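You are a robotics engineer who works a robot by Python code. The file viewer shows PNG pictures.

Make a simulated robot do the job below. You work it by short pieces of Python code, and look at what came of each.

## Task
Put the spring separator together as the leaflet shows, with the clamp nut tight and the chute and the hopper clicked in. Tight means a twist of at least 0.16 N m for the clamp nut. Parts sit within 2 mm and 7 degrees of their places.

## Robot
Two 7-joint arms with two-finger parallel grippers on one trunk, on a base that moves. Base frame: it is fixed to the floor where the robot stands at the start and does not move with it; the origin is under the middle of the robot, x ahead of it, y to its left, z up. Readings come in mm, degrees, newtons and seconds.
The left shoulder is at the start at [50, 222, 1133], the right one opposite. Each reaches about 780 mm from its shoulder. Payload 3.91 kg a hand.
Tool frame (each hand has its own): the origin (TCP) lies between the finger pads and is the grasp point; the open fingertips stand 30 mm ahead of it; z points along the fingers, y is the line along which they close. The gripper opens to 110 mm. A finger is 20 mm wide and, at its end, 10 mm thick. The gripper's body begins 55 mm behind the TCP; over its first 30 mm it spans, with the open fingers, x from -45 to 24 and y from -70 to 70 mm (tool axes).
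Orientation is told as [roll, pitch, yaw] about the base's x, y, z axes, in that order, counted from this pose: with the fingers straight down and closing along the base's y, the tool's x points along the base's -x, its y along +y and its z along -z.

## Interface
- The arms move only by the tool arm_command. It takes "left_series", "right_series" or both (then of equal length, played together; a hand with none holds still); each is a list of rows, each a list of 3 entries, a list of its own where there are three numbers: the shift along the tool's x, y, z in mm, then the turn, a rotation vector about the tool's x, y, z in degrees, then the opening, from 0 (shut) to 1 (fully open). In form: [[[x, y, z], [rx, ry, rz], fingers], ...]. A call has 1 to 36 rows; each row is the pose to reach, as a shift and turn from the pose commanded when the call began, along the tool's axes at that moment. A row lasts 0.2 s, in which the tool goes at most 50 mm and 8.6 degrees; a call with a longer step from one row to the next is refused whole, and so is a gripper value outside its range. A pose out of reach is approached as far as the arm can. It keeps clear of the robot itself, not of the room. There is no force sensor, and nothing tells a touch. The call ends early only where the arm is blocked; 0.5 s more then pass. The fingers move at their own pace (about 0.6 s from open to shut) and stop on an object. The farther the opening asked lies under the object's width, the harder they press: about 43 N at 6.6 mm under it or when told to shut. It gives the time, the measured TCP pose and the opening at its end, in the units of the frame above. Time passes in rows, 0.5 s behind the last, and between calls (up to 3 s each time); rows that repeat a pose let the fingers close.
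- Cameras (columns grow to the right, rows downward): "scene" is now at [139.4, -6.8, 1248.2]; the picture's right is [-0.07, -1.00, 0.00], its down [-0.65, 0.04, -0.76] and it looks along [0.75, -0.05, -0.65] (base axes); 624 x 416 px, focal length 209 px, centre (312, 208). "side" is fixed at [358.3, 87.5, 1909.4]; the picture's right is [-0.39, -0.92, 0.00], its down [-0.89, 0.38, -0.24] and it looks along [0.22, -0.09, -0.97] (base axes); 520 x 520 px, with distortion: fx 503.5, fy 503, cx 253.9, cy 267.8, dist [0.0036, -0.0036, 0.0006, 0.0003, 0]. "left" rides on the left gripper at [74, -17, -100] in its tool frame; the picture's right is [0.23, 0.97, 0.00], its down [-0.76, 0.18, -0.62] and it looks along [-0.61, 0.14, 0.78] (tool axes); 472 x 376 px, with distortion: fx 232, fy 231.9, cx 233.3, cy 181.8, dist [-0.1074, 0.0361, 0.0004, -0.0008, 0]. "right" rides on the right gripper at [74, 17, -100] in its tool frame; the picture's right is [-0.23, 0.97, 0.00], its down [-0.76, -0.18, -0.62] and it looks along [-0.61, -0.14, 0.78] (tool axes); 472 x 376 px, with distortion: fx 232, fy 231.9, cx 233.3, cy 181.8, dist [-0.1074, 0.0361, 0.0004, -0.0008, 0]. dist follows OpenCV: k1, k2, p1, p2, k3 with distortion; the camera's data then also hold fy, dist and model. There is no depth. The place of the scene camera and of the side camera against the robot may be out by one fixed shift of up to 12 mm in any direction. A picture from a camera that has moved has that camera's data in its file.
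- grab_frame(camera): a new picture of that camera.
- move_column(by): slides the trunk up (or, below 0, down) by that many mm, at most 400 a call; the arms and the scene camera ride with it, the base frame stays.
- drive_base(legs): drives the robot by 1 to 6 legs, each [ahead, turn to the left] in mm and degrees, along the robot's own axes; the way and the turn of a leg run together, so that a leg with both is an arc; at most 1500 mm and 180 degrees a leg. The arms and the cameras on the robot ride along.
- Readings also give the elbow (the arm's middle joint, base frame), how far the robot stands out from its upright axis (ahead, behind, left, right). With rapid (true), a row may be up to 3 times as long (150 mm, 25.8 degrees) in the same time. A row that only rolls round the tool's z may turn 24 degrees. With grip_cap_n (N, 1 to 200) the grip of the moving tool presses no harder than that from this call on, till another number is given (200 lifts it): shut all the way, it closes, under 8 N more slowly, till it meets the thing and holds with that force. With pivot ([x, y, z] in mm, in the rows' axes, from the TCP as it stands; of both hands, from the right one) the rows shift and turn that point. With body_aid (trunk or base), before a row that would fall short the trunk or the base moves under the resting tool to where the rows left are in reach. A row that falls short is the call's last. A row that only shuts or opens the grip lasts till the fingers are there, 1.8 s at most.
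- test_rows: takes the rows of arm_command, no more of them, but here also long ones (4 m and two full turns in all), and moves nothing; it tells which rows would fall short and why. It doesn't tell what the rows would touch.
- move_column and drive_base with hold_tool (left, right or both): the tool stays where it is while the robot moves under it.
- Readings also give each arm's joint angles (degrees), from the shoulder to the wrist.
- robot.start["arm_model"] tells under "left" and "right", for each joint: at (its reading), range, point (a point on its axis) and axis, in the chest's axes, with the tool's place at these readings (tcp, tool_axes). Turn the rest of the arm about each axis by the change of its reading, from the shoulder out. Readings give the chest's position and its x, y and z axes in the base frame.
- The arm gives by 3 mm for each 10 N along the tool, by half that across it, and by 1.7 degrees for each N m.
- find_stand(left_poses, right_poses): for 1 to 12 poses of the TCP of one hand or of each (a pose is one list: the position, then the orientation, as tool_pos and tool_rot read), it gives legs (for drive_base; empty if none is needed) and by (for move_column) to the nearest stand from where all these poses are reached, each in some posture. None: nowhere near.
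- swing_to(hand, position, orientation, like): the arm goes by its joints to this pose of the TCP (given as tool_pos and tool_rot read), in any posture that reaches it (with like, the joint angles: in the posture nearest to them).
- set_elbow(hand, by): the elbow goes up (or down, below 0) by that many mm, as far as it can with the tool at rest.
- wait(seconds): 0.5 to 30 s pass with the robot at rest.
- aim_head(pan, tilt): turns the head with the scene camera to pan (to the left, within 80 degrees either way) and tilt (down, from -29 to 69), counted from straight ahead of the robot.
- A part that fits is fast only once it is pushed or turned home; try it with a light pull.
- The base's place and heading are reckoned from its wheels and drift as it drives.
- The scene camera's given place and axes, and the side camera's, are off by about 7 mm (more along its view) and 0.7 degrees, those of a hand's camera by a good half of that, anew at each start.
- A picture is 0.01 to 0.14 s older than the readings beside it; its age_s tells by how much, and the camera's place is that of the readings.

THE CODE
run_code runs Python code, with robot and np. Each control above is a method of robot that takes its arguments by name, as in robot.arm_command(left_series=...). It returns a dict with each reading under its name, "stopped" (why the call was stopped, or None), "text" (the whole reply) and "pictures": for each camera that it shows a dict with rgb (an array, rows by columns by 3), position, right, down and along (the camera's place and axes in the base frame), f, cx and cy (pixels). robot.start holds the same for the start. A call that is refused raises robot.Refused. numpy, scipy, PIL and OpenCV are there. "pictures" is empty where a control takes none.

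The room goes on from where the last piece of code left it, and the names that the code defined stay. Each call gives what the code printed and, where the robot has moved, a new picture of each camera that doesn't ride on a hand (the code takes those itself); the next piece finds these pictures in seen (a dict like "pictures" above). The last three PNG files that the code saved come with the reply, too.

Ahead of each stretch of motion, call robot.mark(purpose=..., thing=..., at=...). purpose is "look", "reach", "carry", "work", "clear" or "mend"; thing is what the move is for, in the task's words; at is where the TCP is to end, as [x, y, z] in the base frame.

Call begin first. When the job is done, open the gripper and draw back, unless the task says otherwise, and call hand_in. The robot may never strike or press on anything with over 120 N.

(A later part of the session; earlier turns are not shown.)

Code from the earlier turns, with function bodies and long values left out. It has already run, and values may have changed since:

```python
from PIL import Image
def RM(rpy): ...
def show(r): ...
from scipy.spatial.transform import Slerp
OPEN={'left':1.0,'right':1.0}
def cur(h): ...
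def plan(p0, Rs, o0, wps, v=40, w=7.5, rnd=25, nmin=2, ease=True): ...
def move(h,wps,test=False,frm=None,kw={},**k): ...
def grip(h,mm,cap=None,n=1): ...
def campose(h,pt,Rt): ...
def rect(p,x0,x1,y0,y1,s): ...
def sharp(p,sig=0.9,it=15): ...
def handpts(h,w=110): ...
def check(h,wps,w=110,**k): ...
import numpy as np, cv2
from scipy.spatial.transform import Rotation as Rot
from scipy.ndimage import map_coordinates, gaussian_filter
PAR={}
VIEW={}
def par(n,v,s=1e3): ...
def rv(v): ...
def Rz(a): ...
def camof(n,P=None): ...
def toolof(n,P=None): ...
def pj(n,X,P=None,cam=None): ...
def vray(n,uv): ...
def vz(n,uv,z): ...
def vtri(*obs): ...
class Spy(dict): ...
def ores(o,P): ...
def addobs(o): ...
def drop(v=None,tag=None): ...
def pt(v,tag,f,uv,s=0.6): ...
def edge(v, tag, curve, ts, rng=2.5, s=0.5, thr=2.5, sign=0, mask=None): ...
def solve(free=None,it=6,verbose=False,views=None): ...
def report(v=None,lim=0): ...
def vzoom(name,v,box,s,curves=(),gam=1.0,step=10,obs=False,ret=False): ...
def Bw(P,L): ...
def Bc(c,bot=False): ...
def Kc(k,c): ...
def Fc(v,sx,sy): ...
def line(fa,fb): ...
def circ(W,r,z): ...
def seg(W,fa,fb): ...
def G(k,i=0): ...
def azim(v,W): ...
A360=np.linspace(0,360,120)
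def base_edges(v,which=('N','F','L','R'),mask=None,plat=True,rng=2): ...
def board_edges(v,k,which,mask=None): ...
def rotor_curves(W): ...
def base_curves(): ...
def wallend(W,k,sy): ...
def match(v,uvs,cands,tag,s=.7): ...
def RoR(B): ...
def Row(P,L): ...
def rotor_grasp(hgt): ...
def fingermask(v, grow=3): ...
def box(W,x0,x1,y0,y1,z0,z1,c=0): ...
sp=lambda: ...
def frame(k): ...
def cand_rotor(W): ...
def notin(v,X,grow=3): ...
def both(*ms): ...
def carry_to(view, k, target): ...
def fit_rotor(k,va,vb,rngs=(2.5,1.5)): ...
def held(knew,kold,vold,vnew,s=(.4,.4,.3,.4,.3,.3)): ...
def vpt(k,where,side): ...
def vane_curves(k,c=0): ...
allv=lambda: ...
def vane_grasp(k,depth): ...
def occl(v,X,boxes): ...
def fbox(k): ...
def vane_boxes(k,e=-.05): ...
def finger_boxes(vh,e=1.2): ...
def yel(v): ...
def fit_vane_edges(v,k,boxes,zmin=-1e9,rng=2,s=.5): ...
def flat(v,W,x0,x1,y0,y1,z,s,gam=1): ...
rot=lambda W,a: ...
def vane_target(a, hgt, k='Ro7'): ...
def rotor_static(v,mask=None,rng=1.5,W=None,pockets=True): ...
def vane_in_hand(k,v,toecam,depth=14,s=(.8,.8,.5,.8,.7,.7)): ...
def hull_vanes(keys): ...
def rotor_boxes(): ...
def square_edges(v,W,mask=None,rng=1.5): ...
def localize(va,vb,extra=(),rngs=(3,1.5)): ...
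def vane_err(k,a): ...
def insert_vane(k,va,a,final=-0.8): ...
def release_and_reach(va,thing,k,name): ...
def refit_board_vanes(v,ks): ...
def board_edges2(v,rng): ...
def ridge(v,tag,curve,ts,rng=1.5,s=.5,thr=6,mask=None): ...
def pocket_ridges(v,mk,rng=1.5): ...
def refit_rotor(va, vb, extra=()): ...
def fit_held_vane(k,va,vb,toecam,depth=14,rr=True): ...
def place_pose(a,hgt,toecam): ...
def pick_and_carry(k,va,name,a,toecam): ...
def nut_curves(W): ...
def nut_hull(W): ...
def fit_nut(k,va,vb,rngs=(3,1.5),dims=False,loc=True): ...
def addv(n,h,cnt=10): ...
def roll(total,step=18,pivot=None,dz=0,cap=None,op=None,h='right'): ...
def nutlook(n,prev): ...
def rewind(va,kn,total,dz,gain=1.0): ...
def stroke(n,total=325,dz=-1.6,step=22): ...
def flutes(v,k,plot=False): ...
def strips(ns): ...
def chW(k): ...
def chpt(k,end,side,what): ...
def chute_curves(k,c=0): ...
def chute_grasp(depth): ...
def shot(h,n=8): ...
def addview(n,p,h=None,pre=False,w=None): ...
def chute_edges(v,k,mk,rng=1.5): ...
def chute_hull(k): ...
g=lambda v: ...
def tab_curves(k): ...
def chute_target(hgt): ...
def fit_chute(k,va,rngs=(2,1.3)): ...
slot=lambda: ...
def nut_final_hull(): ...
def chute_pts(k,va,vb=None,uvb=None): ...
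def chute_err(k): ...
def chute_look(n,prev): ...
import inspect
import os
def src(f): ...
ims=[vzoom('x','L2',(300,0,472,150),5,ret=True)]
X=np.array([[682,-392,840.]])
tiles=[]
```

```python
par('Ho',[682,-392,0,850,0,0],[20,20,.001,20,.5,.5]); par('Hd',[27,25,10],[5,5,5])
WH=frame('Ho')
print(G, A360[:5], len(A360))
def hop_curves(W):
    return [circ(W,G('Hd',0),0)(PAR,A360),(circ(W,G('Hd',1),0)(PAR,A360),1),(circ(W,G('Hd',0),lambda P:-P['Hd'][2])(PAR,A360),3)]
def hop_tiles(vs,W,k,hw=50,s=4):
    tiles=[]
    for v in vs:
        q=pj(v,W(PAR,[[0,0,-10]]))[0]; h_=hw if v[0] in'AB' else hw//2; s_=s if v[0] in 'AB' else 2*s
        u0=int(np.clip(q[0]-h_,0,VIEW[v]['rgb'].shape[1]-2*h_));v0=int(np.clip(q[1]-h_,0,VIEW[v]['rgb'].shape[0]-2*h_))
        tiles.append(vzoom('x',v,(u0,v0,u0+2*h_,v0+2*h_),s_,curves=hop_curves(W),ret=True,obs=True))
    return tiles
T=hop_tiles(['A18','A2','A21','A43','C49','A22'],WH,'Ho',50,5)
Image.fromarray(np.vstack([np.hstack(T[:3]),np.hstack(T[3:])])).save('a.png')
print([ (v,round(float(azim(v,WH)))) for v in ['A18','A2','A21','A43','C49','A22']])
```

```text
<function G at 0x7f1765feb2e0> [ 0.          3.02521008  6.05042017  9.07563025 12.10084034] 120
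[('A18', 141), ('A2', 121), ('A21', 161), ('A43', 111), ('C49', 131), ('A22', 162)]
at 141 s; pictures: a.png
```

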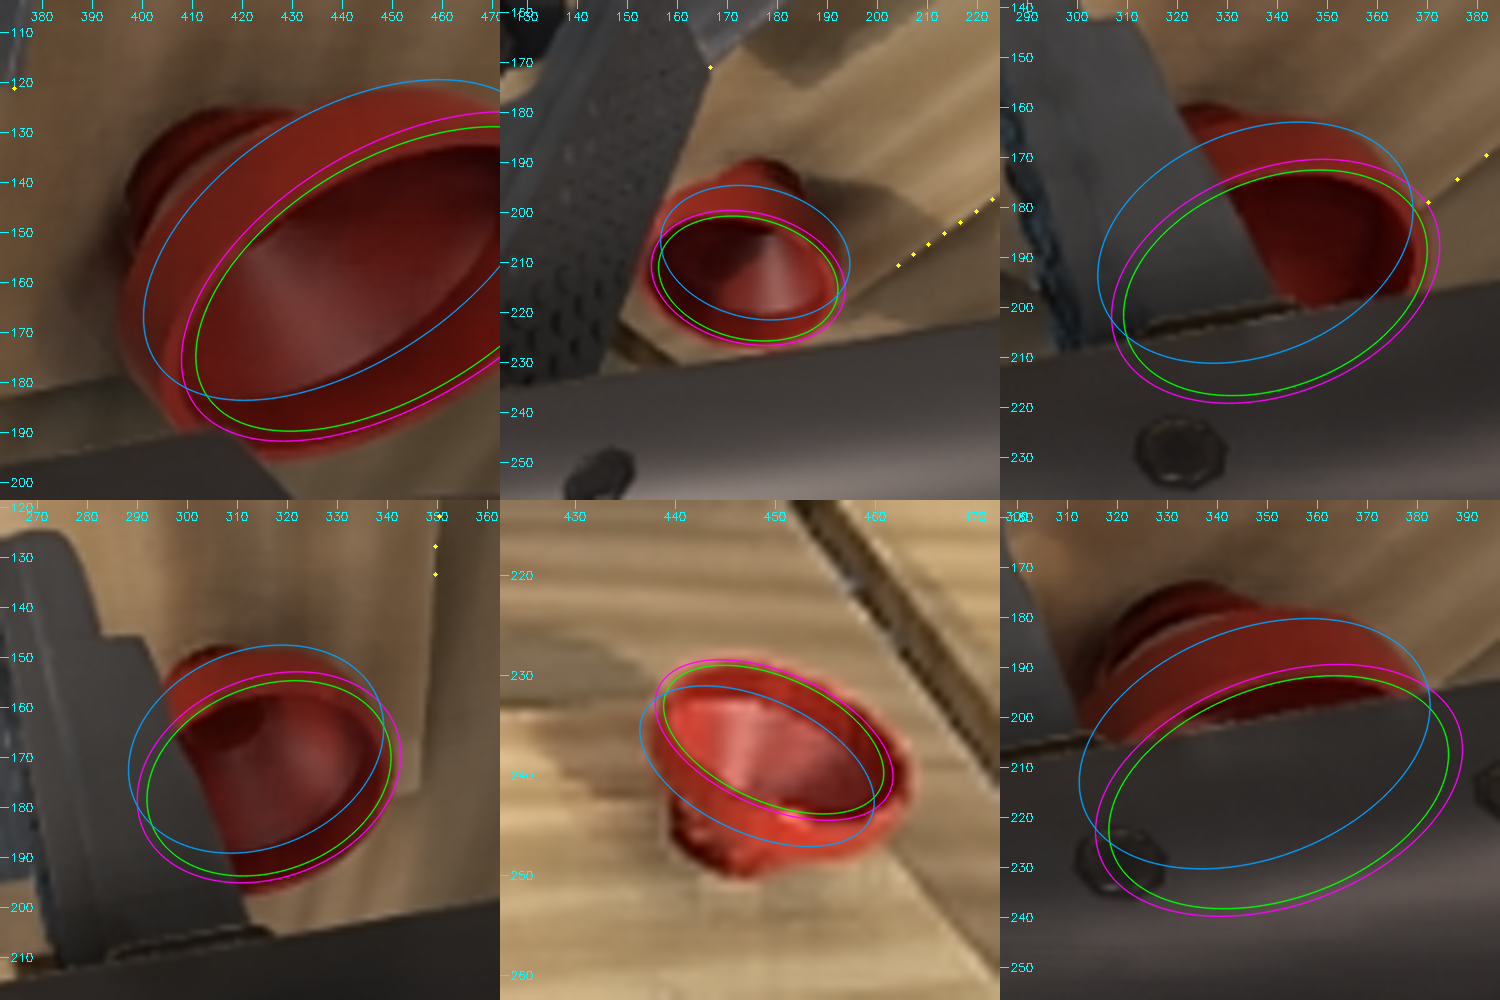

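```python
p,R=cur('right')
wps=[((608.3,-3,945),None,None,25),((640,-200,950),(0,0,-92),66),((682.5,-394,935),(0,0,-86),80),((682.5,-394,903),(0,0,-86),80,20)]
check('right',wps)
move('right',wps,test=True)
print(OPEN)
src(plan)
```

```text
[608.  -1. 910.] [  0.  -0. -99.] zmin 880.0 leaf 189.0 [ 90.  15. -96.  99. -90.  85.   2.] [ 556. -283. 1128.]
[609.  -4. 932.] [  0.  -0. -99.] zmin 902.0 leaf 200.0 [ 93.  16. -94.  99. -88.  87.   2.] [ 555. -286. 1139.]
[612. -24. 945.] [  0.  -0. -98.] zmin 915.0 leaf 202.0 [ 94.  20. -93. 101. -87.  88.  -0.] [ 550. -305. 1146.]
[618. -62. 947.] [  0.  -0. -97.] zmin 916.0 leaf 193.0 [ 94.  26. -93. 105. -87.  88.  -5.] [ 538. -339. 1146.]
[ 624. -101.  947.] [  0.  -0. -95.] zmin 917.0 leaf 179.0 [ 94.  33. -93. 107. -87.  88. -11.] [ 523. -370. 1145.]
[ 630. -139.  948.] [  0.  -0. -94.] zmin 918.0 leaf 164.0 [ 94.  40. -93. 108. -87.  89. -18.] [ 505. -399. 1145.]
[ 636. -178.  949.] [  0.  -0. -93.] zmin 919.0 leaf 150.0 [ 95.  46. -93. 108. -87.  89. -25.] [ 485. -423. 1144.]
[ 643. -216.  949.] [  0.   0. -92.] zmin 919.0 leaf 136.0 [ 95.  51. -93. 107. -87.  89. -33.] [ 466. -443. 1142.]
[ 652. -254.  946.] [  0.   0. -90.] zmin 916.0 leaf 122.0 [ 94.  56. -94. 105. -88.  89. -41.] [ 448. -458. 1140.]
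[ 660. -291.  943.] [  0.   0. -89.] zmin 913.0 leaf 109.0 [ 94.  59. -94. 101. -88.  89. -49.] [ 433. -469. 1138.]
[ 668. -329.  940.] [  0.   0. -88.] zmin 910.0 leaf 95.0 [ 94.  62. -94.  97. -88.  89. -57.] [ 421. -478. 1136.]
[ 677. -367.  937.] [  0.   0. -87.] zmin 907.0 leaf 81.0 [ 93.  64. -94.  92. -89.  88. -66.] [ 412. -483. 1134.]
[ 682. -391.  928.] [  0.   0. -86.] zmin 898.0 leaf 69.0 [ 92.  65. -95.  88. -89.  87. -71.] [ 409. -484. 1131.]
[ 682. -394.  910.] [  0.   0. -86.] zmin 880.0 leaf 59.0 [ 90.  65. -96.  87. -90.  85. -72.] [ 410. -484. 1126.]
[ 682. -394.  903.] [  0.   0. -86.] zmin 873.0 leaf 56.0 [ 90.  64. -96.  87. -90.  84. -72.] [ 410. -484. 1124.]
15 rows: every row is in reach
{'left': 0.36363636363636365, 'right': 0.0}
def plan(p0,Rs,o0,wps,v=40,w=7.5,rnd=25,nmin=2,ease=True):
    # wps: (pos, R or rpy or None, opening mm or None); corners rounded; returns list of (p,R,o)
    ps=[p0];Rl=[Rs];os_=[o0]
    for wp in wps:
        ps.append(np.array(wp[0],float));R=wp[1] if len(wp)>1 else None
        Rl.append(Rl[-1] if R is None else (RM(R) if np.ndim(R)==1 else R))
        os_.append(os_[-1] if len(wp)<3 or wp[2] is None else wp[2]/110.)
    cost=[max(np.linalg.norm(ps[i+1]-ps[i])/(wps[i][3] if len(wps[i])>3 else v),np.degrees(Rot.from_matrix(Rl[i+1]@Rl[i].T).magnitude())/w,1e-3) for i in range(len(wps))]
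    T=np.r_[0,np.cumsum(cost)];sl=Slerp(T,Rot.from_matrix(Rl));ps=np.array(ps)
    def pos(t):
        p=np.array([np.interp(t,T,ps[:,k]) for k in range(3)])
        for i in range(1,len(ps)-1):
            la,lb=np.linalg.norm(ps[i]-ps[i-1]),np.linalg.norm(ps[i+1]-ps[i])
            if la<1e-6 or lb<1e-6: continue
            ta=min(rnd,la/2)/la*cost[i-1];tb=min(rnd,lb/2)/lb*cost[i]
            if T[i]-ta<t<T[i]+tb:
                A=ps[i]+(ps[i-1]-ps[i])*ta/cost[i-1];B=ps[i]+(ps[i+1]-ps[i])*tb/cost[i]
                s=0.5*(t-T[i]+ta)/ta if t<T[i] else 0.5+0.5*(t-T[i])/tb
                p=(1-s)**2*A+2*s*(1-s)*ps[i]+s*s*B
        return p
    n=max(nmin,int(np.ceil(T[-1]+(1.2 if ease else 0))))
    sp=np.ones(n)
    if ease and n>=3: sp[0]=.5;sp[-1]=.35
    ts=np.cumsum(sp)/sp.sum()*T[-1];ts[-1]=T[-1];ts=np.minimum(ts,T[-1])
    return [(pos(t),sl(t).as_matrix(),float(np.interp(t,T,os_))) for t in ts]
at 141 s; pictures: scene, side
```

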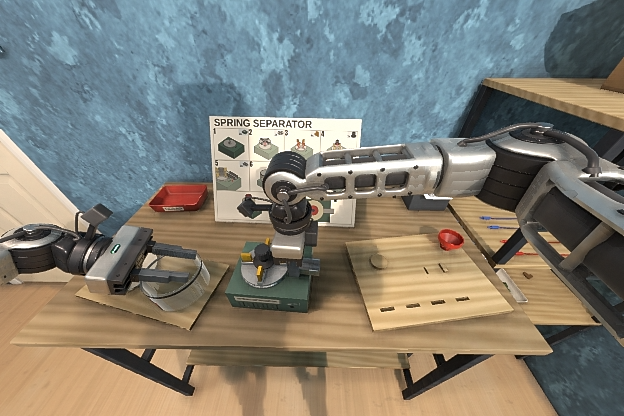

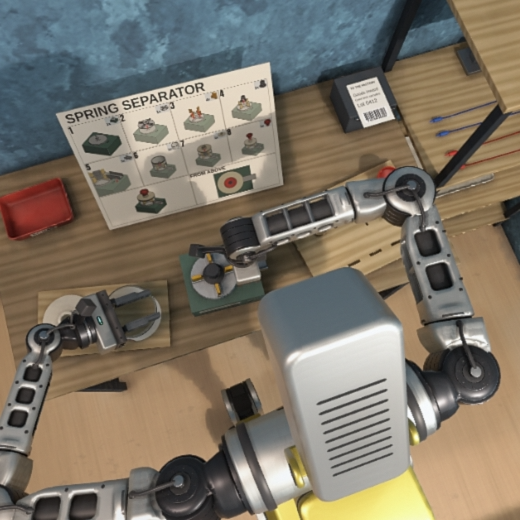

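```python
robot.mark(purpose='clear',thing='chute',at=[608,-3,945])
grip('right',42)
robot.mark(purpose='reach',thing='hopper',at=[682.5,-394,903])
wps=[((608.3,-3,945),None,None,25),((640,-200,950),(0,0,-92),66),((682.5,-394,935),(0,0,-86),80),((682.5,-394,903),(0,0,-86),80,20)]
r=move('right',wps)
addview('A50',shot('right',8)); addview('B50',shot('left',8)); addview('C50',shot('scene',8))
Image.fromarray(np.hstack([cv2.resize(VIEW[v]['rgb'],None,fx=2,fy=2,interpolation=cv2.INTER_CUBIC) for v in('B50','A50')])).save('a.png')
```

```text
right grip None [607.5, -1.9, 899.2] [0.1, -0.2, -98.9] w 41.7
right rows 15 stopped None t 145.5 [685.7, -395.5, 901.4] [0.1, 0.1, -86.0] w 80.3 err [ 3.2 -1.5 -1.6] q [88.0, 64.0, -95.2, 85.6, -90.2, 82.9, -72.3]
at 146 s; pictures: scene, side, a.png
```

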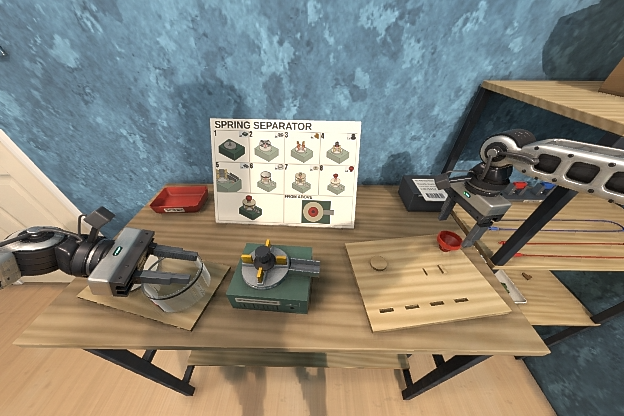

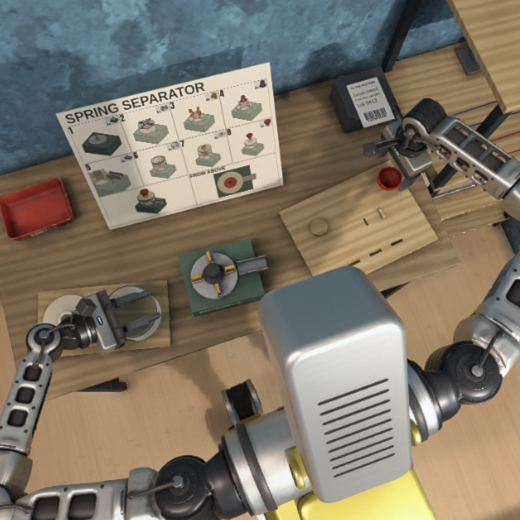

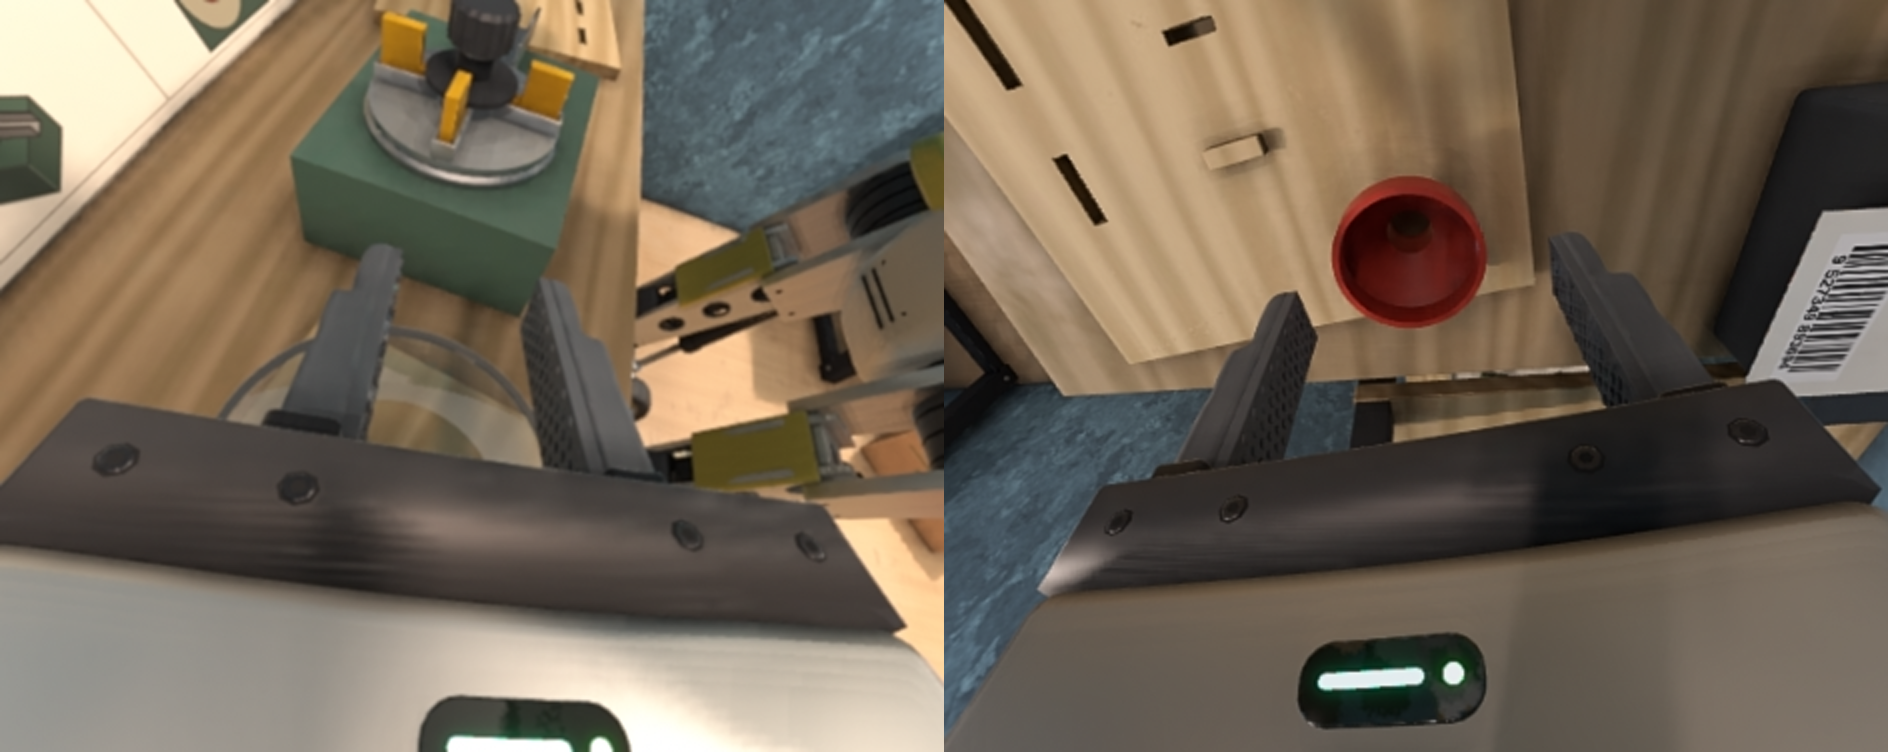

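```python
par('Ri',[617,262,157,866,0,0],[20,20,30,20,.3,.3]); par('Rid',[55,52,58,17,23],[5,5,10,10,10])
WR=frame('Ri')
def notch_pts(W,r=None,P=None):
    P=P or PAR; d=P['Rid']; r=r or d[0]; a=np.degrees(np.arcsin(d[3]/r)); t=np.radians(np.linspace(-a,a,9))
    L=[[r*np.cos(t[0]),r*np.sin(t[0]),-d[2]]]+[[r*np.cos(x),r*np.sin(x),-d[2]+d[4]] for x in t]+[[r*np.cos(t[-1]),r*np.sin(t[-1]),-d[2]]]
    return W(P,L)
def ring_curves(W):
    return [circ(W,G('Rid',0),0)(PAR,A360),(circ(W,G('Rid',1),0)(PAR,A360),1),(circ(W,G('Rid',0),lambda P:-P['Rid'][2])(PAR,A360),3),(notch_pts(W),2)]
def tile(v,X,hw,s,curves,obs=True,gam=1):
    q=pj(v,X)[0];H,Wd=VIEW[v]['rgb'].shape[:2]
    u0=int(np.clip(q[0]-hw,0,Wd-2*hw));v0=int(np.clip(q[1]-hw,0,H-2*hw))
    return vzoom('x',v,(u0,v0,u0+2*hw,v0+2*hw),s,curves=curves,ret=True,obs=obs,gam=gam)
Xc=WR(PAR,[[0,0,-25]])
for v in ['L2','L2s','C1','C0','S0','L0','B1','B50','A13','A19','C50']: print(v,pj(v,Xc).round(), round(float(azim(v,WR))))
T=[tile('L2',Xc,60,5,ring_curves(WR)),tile('C1',Xc,50,6,ring_curves(WR)),tile('C0',Xc,30,10,ring_curves(WR)),tile('S0',Xc,50,6,ring_curves(WR)),tile('C50',Xc,50,6,ring_curves(WR)),tile('B50',Xc,100,3,ring_curves(WR))]
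Image.fromarray(np.vstack([np.hstack(T[:3]),np.hstack(T[3:])])).save('a.png')
```

```text
L2 [[366.  55.]] 110
L2s [[366.  55.]] 110
C1 [[174. 278.]] 69
C0 [[205. 213.]] 53
S0 [[128. 314.]] 58
L0 [[310. 166.]] 66
B1 [[186. 259.]] -54
B50 [[187. 259.]] -55
A13 [[479.  77.]] 81
A19 [[566. -77.]] 103
C50 [[174. 278.]] 69
at 146 s; pictures: a.png
```

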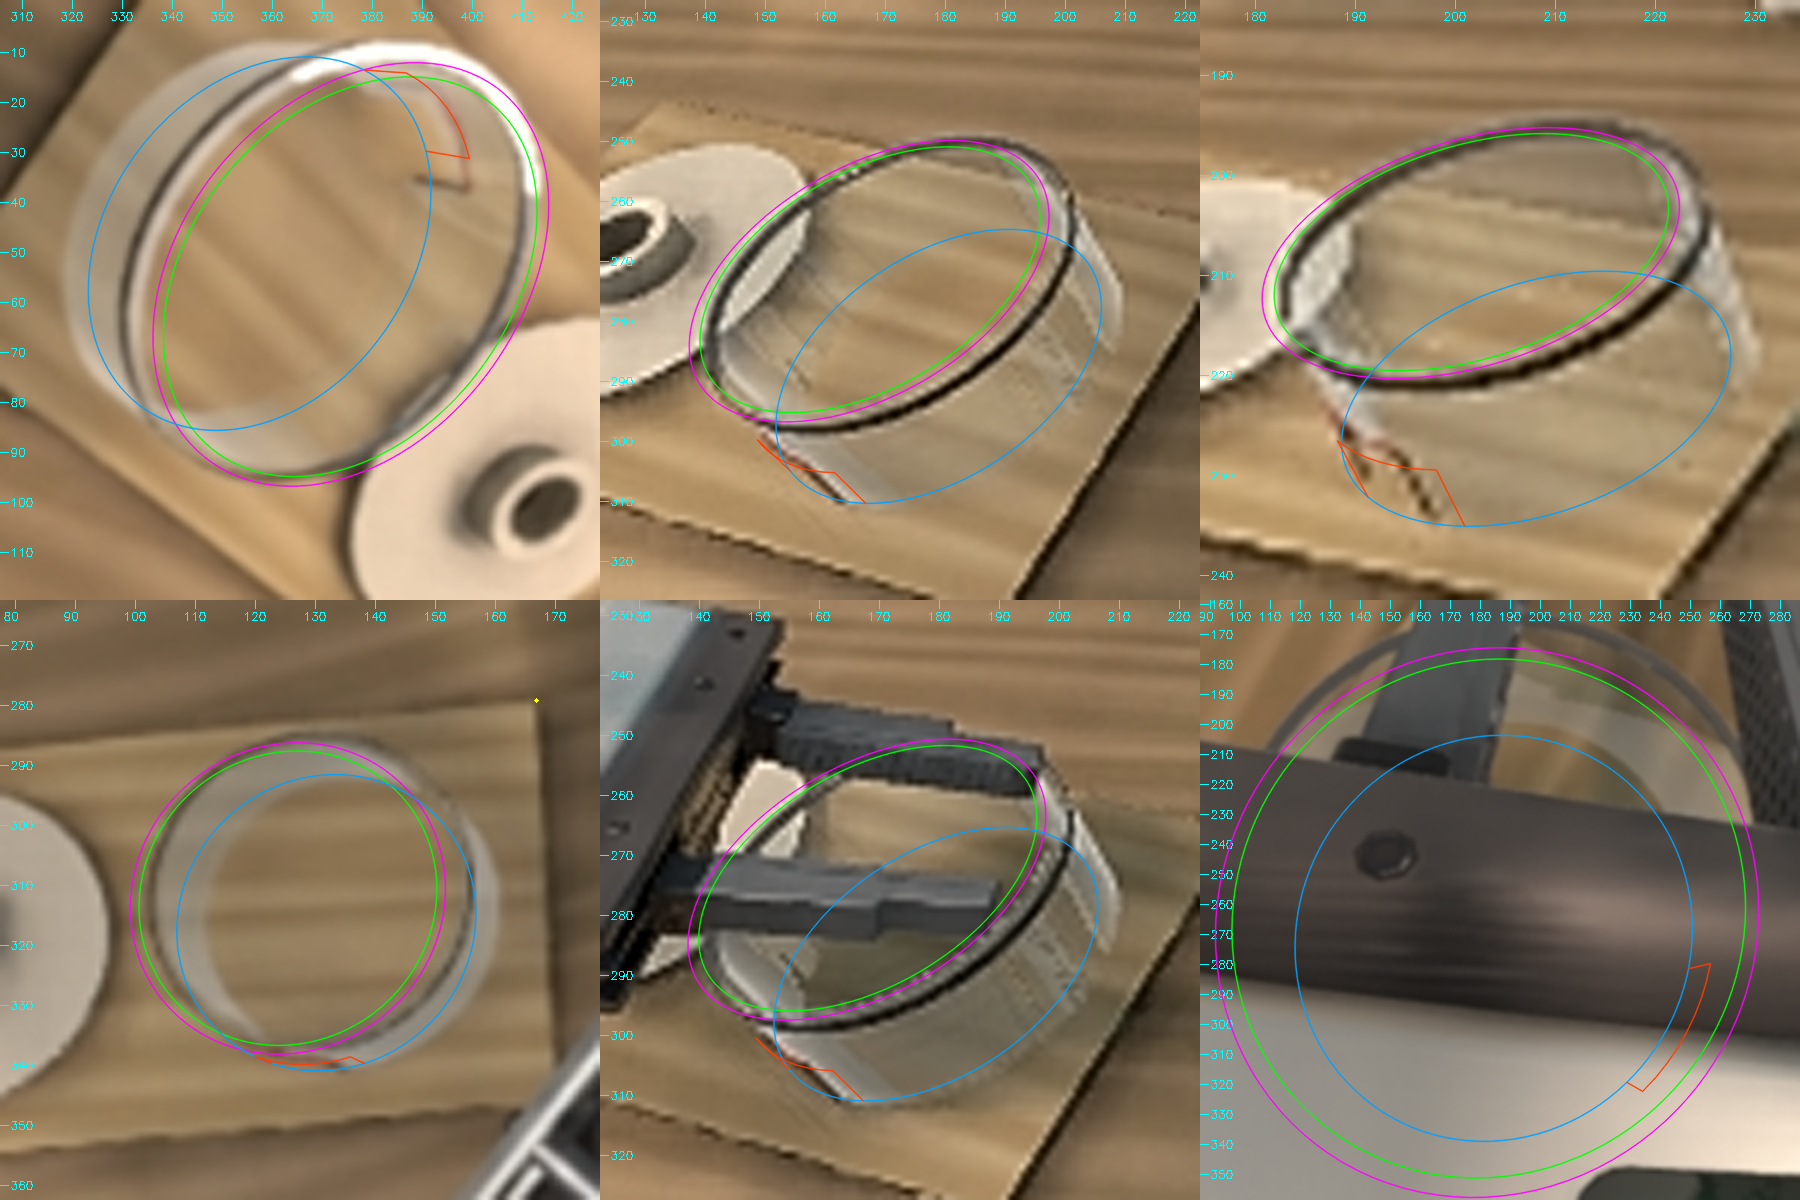

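```python
def ridge2(v,tag,curve,ts,rng=1.5,s=.5,thr=6,mask=None,wts=(-1/3,-1/3,-1/3),hw=1.5):
    ts=np.array(ts,float);a=pj(v,curve(PAR,ts));b=pj(v,curve(PAR,ts+1e-3));t=b-a;t/=np.linalg.norm(t,axis=1)[:,None];n=np.c_[-t[:,1],t[:,0]]
    im=VIEW[v]['f']@np.array(wts);k=int(round(hw*4));ds=np.arange(-rng-hw,rng+hw+.01,.25);H,W=im.shape
    q=a[:,None]+n[:,None]*ds[None,:,None];prof=map_coordinates(im,[q[...,1],q[...,0]],order=3,mode='nearest',prefilter=False)
    G_=prof[:,k:-k]-(prof[:,:-2*k]+prof[:,2*k:])/2;dd=ds[k:-k];i=G_.argmax(1)
    ok=(i>0)&(i<len(dd)-1)&(G_.max(1)>thr)&(a[:,0]>3)&(a[:,0]<W-4)&(a[:,1]>3)&(a[:,1]<H-4)
    if mask is not None: ok&=mask(a)
    drop(v,tag)
    if ok.sum()<2: return 0
    i=np.clip(i,1,len(dd)-2);r=np.arange(len(i));y0,y1,y2=G_[r,i-1],G_[r,i],G_[r,i+1];off=dd[i]+.125*(y0-y2)/np.minimum(y0-2*y1+y2,-1e-9);tk=ts[ok]
    addobs(dict(v=v,tag=tag,f=lambda P:curve(P,tk),uv=(a+n*off[:,None])[ok],n=n[ok],s=s*max(1,np.sqrt(ok.sum()/12.))));return ok.sum()
PAR['Ri'][:]=[618,254,150,866,0,0]; PAR['Rid'][:]=[56,53,58,17,23]
rimc=lambda W:circ(W,G('Rid',0),-1.2)
for rng in(3,1.5,1.5):
    for v in['C1','C0','S0','L2']:
        a=azim(v,WR)
        ts=np.linspace(0,360,60,endpoint=False)
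        if v=='L2': ts=a+np.r_[np.linspace(-20,70,14),np.linspace(90,230,20)]
        ridge2(v,'rim',rimc(WR),ts,rng=rng,s=.5 if v!='S0' else .8)
    edge('L2','foot',circ(WR,G('Rid',0),lambda P:-P['Rid'][2]),azim('L2',WR)+np.linspace(-70,70,24),rng=rng)
    edge('S0','foot',circ(WR,G('Rid',0),lambda P:-P['Rid'][2]),azim('S0',WR)+np.linspace(-60,60,24),rng=rng,s=.8)
    solve(free=['Ri','Rid'],it=4)
    print(PAR['Ri'].round(1),PAR['Rid'].round(1))
Xc=WR(PAR,[[0,0,-25]])
T=[tile('L2',Xc,60,5,ring_curves(WR)),tile('C1',Xc,50,6,ring_curves(WR)),tile('C0',Xc,30,10,ring_curves(WR)),tile('S0',Xc,50,6,ring_curves(WR)),tile('L0',Xc,50,6,ring_curves(WR)),tile('B50',WR(PAR,[[0,0,40]])+[0,-20,0],100,3,ring_curves(WR))]
Image.fromarray(np.vstack([np.hstack(T[:3]),np.hstack(T[3:])])).save('a.png')
```

```text
[616.4 254.2 151.3 865.3  -0.   -0.1] [55.4 52.  60.4 17.  23. ]
[616.4 254.1 152.9 865.3  -0.1  -0.1] [55.4 52.  60.1 17.  23. ]
[616.3 254.1 153.1 865.4  -0.1  -0.1] [55.5 52.  59.8 17.  23. ]
at 146 s; pictures: a.png
```

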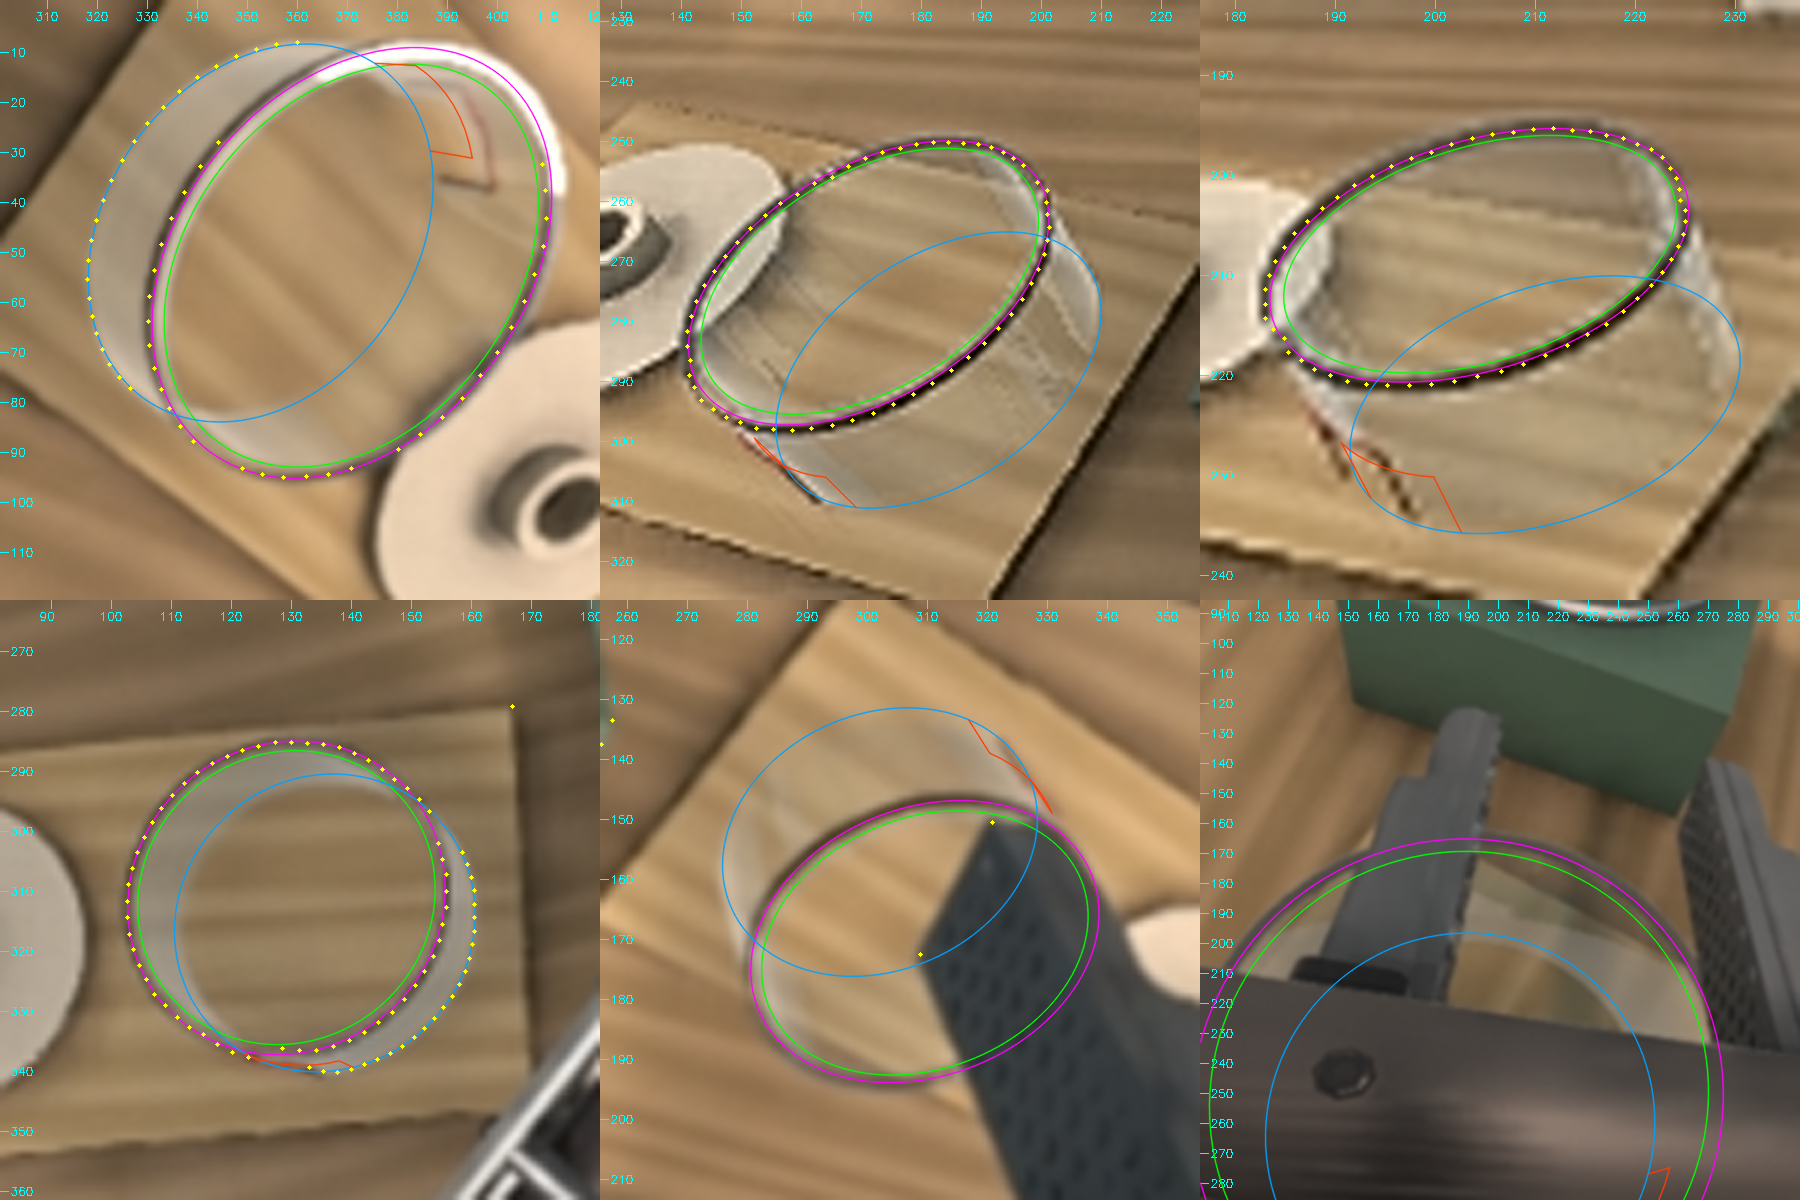

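```python
def ncorner(W,sg,top):
    def f(P):
        d=P['Rid'];r=d[0]+.5;return W(P,[[np.sqrt(r*r-d[3]**2),sg*d[3],-d[2]+(d[4] if top else 0)]])
    return f
for v,sg,top,uv in [('L2',1,1,(393,17)),('L2',-1,1,(399.5,37)),('L2',1,0,(381,16)),('L2',-1,0,(388,35)),('C0',-1,0,(191,230)),('C0',1,0,(198,234)),('C1',1,0,(163,310))]:
    print(v,sg,top,pj(v,ncorner(WR,sg,top)(PAR)).round(1),uv)
    pt(v,f'nc{sg}{top}',ncorner(WR,sg,top),uv,1.)
solve(free=['Ri','Rid'],it=5);print(PAR['Ri'].round(1),PAR['Rid'].round(1))
for v in('L2','C0','C1'): report(v)
```

```text
L2 1 1 [[384.   12.3]] (393, 17)
L2 -1 1 [[395.3  30.8]] (399.5, 37)
L2 1 0 [[375.7  11.8]] (381, 16)
L2 -1 0 [[386.8  29.4]] (388, 35)
C0 -1 0 [[193.5 232.5]] (191, 230)
C0 1 0 [[202.5 235.9]] (198, 234)
C1 1 0 [[169.  311.3]] (163, 310)
[616.2 253.8 142.4 865.7  -0.1  -0.1] [56.8 52.  58.6 15.9 28.5]
L2 BFR 2 [-1.  -0.2]
L2 BFL 2 [-0.8  1.5]
L2 KRFL 2 [-0.1  0.7]
L2 KLFR 2 [-1.  -0.5]
L2 KLFL 2 [-0.6  1.1]
L2 KLNL 2 [-0.7 -1.1]
L2 eBF 30 mean 0.04 rms 0.12
L2 eBL 26 mean -0.08 rms 0.13
L2 eBR 10 mean 0.02 rms 0.09
L2 ePlat 37 mean -0.10 rms 0.44
L2 rim 33 mean 0.05 rms 0.36
L2 foot 24 mean -0.04 rms 0.11
L2 nc11 2 [ 0.  -0.5]
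L2 nc-11 2 [-0.2  0.1]
L2 nc10 2 [ 1.3 -0.3]
L2 nc-10 2 [ 0.7 -0.1]
C0 BFL 2 [-0.  -0.3]
C0 BFR 2 [ 0.1 -0.4]
C0 BNL 2 [-0.1  0.3]
C0 BNR 2 [-0.8  0.2]
C0 BbNR 2 [0.1 0.7]
C0 tip 2 [ 0.3 -0.1]
C0 KRNR 2 [ 1.1 -0. ]
C0 KRFL 2 [-0.2 -0.4]
C0 KRNL 2 [-0.6  0.2]
C0 KLNL 2 [-0.1  0. ]
C0 KLNR 2 [0.7 0. ]
C0 KLFR 2 [-0.3 -0.1]
C0 KLFL 2 [-0.3 -0. ]
C0 rim 60 mean -0.00 rms 0.36
C0 nc-10 2 [0.6 0.8]
C0 nc10 2 [0.3 1.3]
C1 rim 59 mean -0.08 rms 0.38
C1 nc10 2 [0.2 0.5]
at 146 s; pictures: none, as the robot has not moved
```

```python
al0=218.6-(261.55-PAR['Ri'][2]); psi0=al0-90
pg=np.array([PAR['Ri'][0]+55.5*np.cos(np.radians(al0)),PAR['Ri'][1]+55.5*np.sin(np.radians(al0)),908])
print(al0,psi0,pg)
Rmid=Slerp([0,1],Rot.from_matrix([cur('left')[1],RM((0,0,psi0))]))(.55).as_matrix()
wps=[((604,272,932),Rmid,32),(pg+[0,0,6],(0,0,psi0),26),(pg,(0,0,psi0),26,10)]
check('left',wps); move('left',wps,test=True)
```

```text
99.41580621118669 9.415806211186691 [607.07483769 308.57090156 908.        ]
[602. 229. 912.] [-7. 64. 84.] zmin 888.0 leaf 189.0 [ 60.  76. -81. 102. -31.  57. -99.] [ 344.  506. 1090.]
[602. 235. 915.] [-12.  59.  75.] zmin 888.0 leaf 189.0 [ 63.  75. -81. 101. -36.  61. -99.] [ 350.  504. 1092.]
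[602. 241. 918.] [-15.  55.  67.] zmin 888.0 leaf 189.0 [  65.   74.  -81.  100.  -41.   65. -100.] [ 356.  503. 1094.]
[603. 247. 920.] [-16.  50.  61.] zmin 888.0 leaf 190.0 [  68.   73.  -81.   99.  -45.   69. -101.] [ 362.  501. 1096.]
[603. 253. 923.] [-17.  45.  55.] zmin 889.0 leaf 193.0 [  70.   72.  -81.   99.  -50.   73. -103.] [ 367.  499. 1099.]
[603. 258. 925.] [-17.  40.  50.] zmin 890.0 leaf 195.0 [  72.   72.  -81.   99.  -54.   76. -104.] [ 372.  498. 1101.]
[604. 264. 926.] [-17.  35.  45.] zmin 890.0 leaf 199.0 [  74.   71.  -81.  100.  -58.   79. -106.] [ 377.  496. 1104.]
[604. 269. 927.] [-16.  30.  41.] zmin 890.0 leaf 203.0 [  75.   70.  -81.  100.  -63.   81. -109.] [ 381.  495. 1106.]
[604. 275. 927.] [-14.  25.  36.] zmin 890.0 leaf 208.0 [  77.   70.  -81.  102.  -67.   84. -111.] [ 384.  493. 1108.]
[605. 281. 926.] [-13.  20.  32.] zmin 890.0 leaf 212.0 [  78.   69.  -81.  103.  -71.   85. -114.] [ 386.  493. 1110.]
[605. 287. 924.] [-11.  15.  27.] zmin 889.0 leaf 215.0 [  79.   69.  -82.  105.  -76.   87. -117.] [ 388.  492. 1112.]
[606. 293. 922.] [-8. 11. 23.] zmin 887.0 leaf 219.0 [  80.   69.  -82.  107.  -81.   87. -119.] [ 388.  492. 1113.]
[606. 298. 919.] [-5.  7. 18.] zmin 886.0 leaf 223.0 [  80.   69.  -83.  109.  -86.   88. -122.] [ 389.  492. 1114.]
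[606. 302. 917.] [-2.  3. 13.] zmin 885.0 leaf 227.0 [  81.   69.  -84.  112.  -91.   88. -124.] [ 388.  492. 1115.]
[607. 309. 911.] [0. 0. 9.] zmin 881.0 leaf 227.0 [  80.   69.  -85.  113.  -95.   88. -127.] [ 385.  493. 1114.]
[607. 309. 908.] [0. 0. 9.] zmin 878.0 leaf 225.0 [  80.   69.  -85.  113.  -95.   87. -127.] [ 386.  493. 1113.]
16 rows: every row is in reach
at 146 s; pictures: scene, side
```

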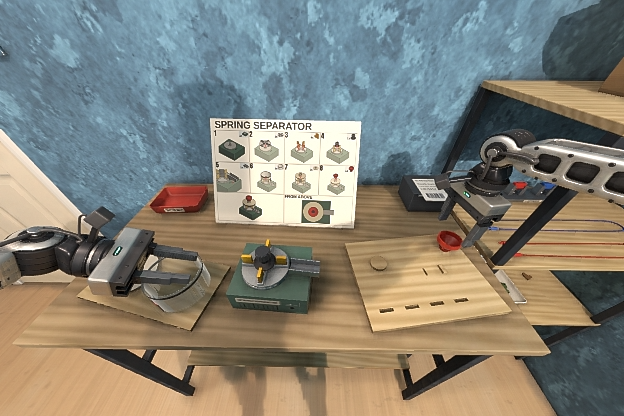

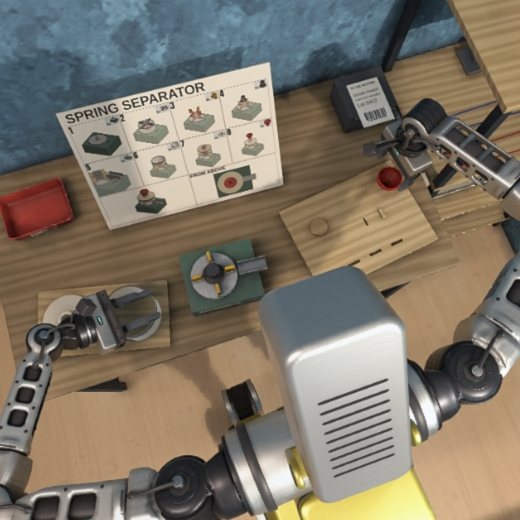

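```python
robot.mark(purpose='reach',thing='ring',at=[float(x) for x in pg.round(1)])
r=move('left',wps)
addview('B51',shot('left',12)); addview('C51',shot('scene',8))
Image.fromarray(cv2.resize(VIEW['B51']['rgb'],None,fx=3,fy=3,interpolation=cv2.INTER_CUBIC)).save('a.png')
vzoom('b.png','B51',(40,0,340,220),5,curves=ring_curves(WR))
```

```text
left rows 16 stopped None t 149.4 [605.7, 307.1, 907.1] [0.0, -0.1, 9.5] w 25.6 err [-1.4 -1.5 -0.9] q [77.2, 69.2, -82.1, 113.4, -95.9, 87.9, -126.6]
at 149 s; pictures: scene, side, a.png, b.png
```

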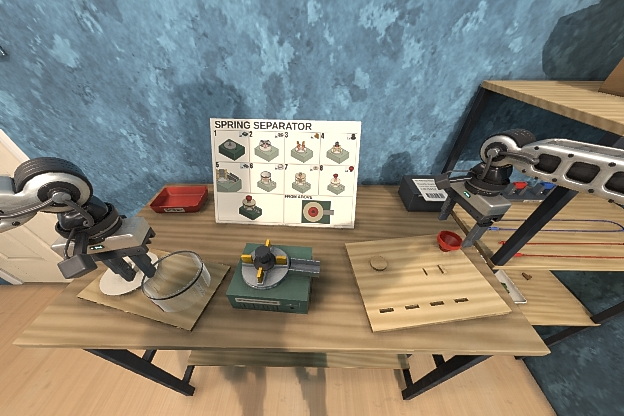

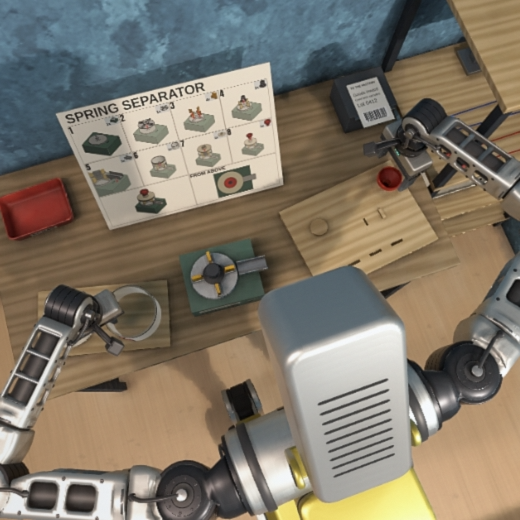

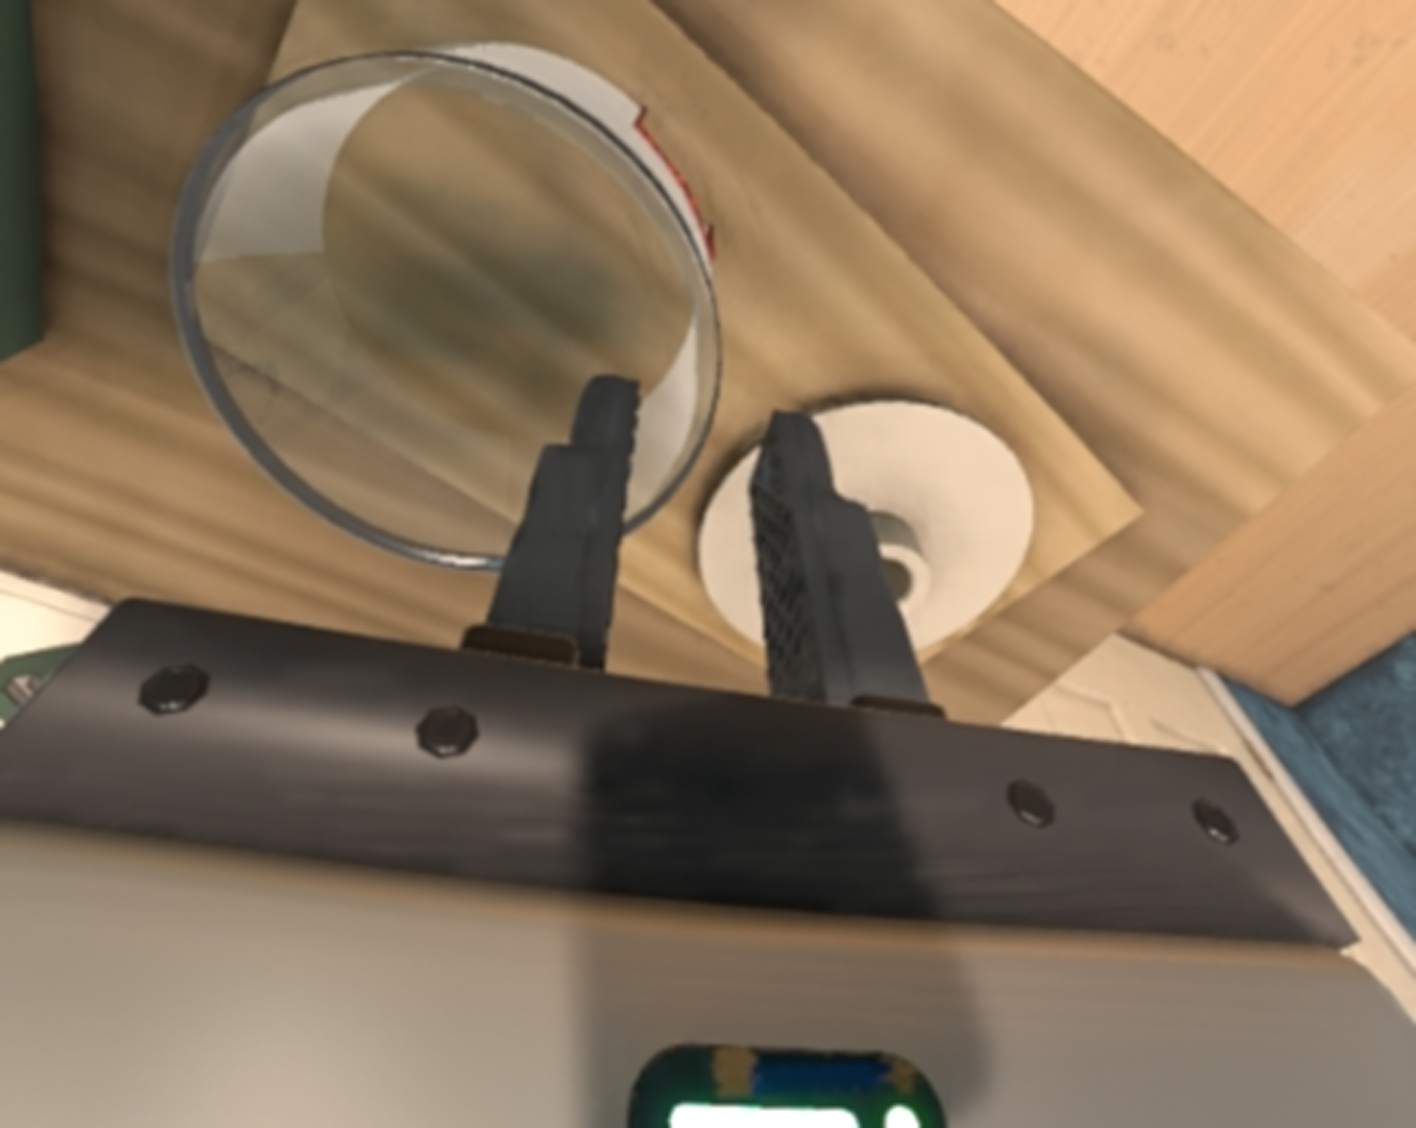

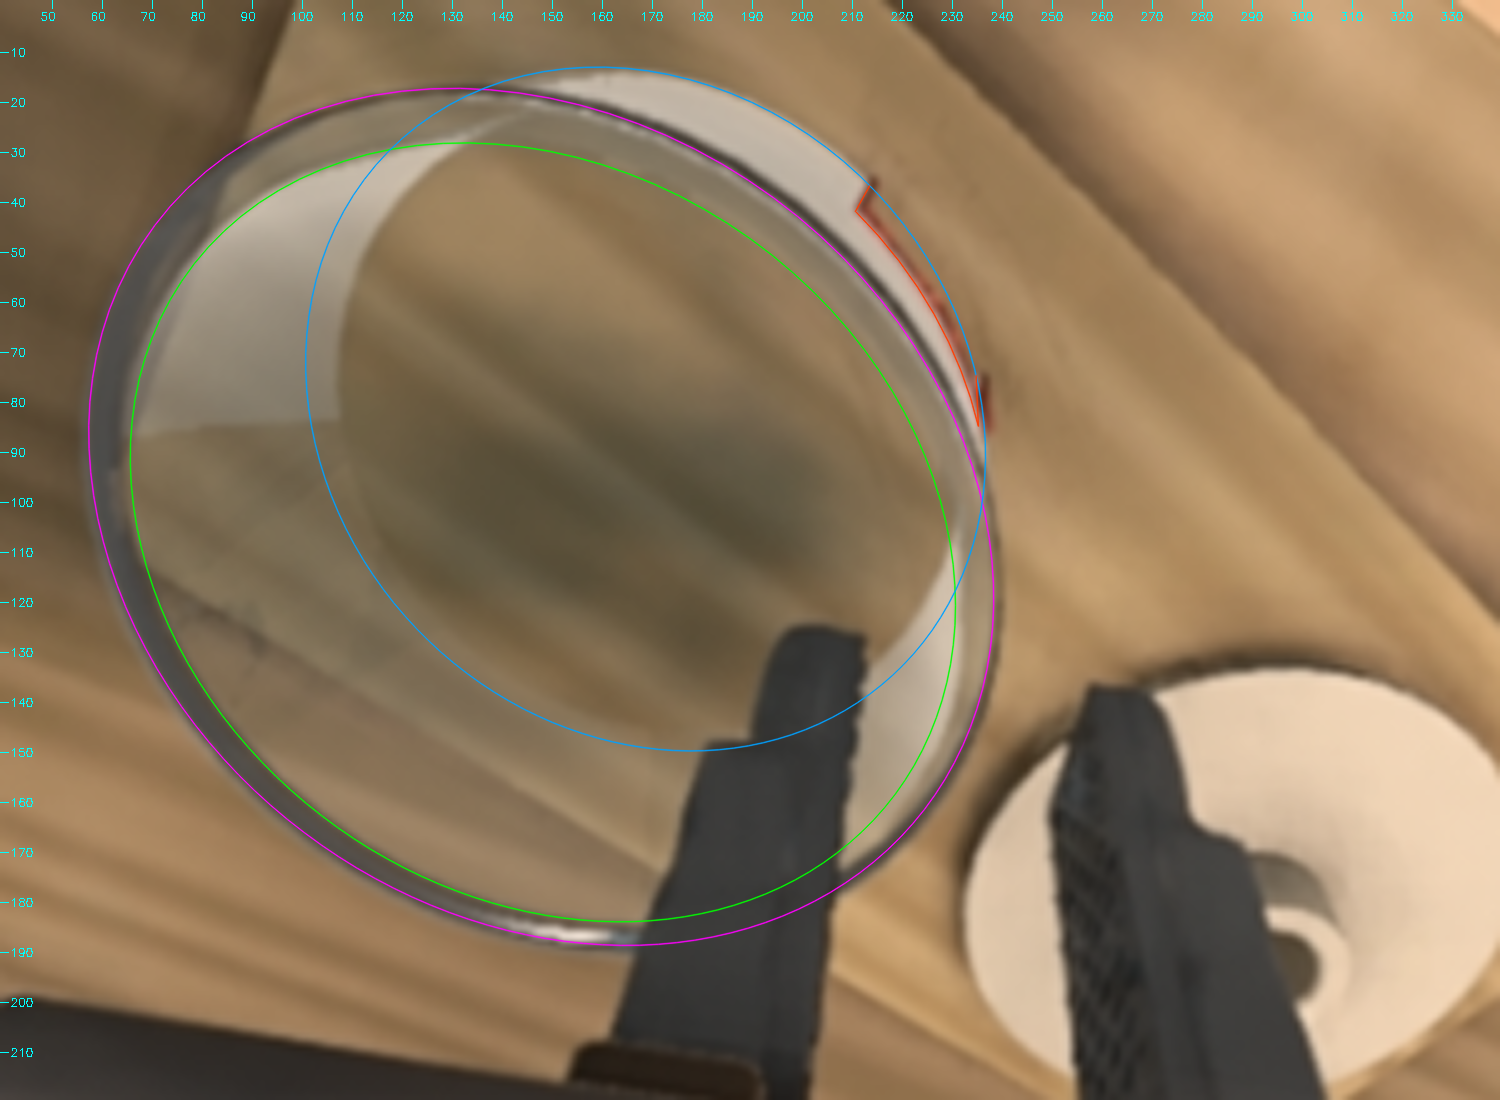

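```python
vzoom('a.png','B51',(150,5,250,105),11,gam=.9)
vzoom('b.png','B51',(50,15,150,115),11,gam=.8)
```

```text
at 149 s; pictures: a.png, b.png
```

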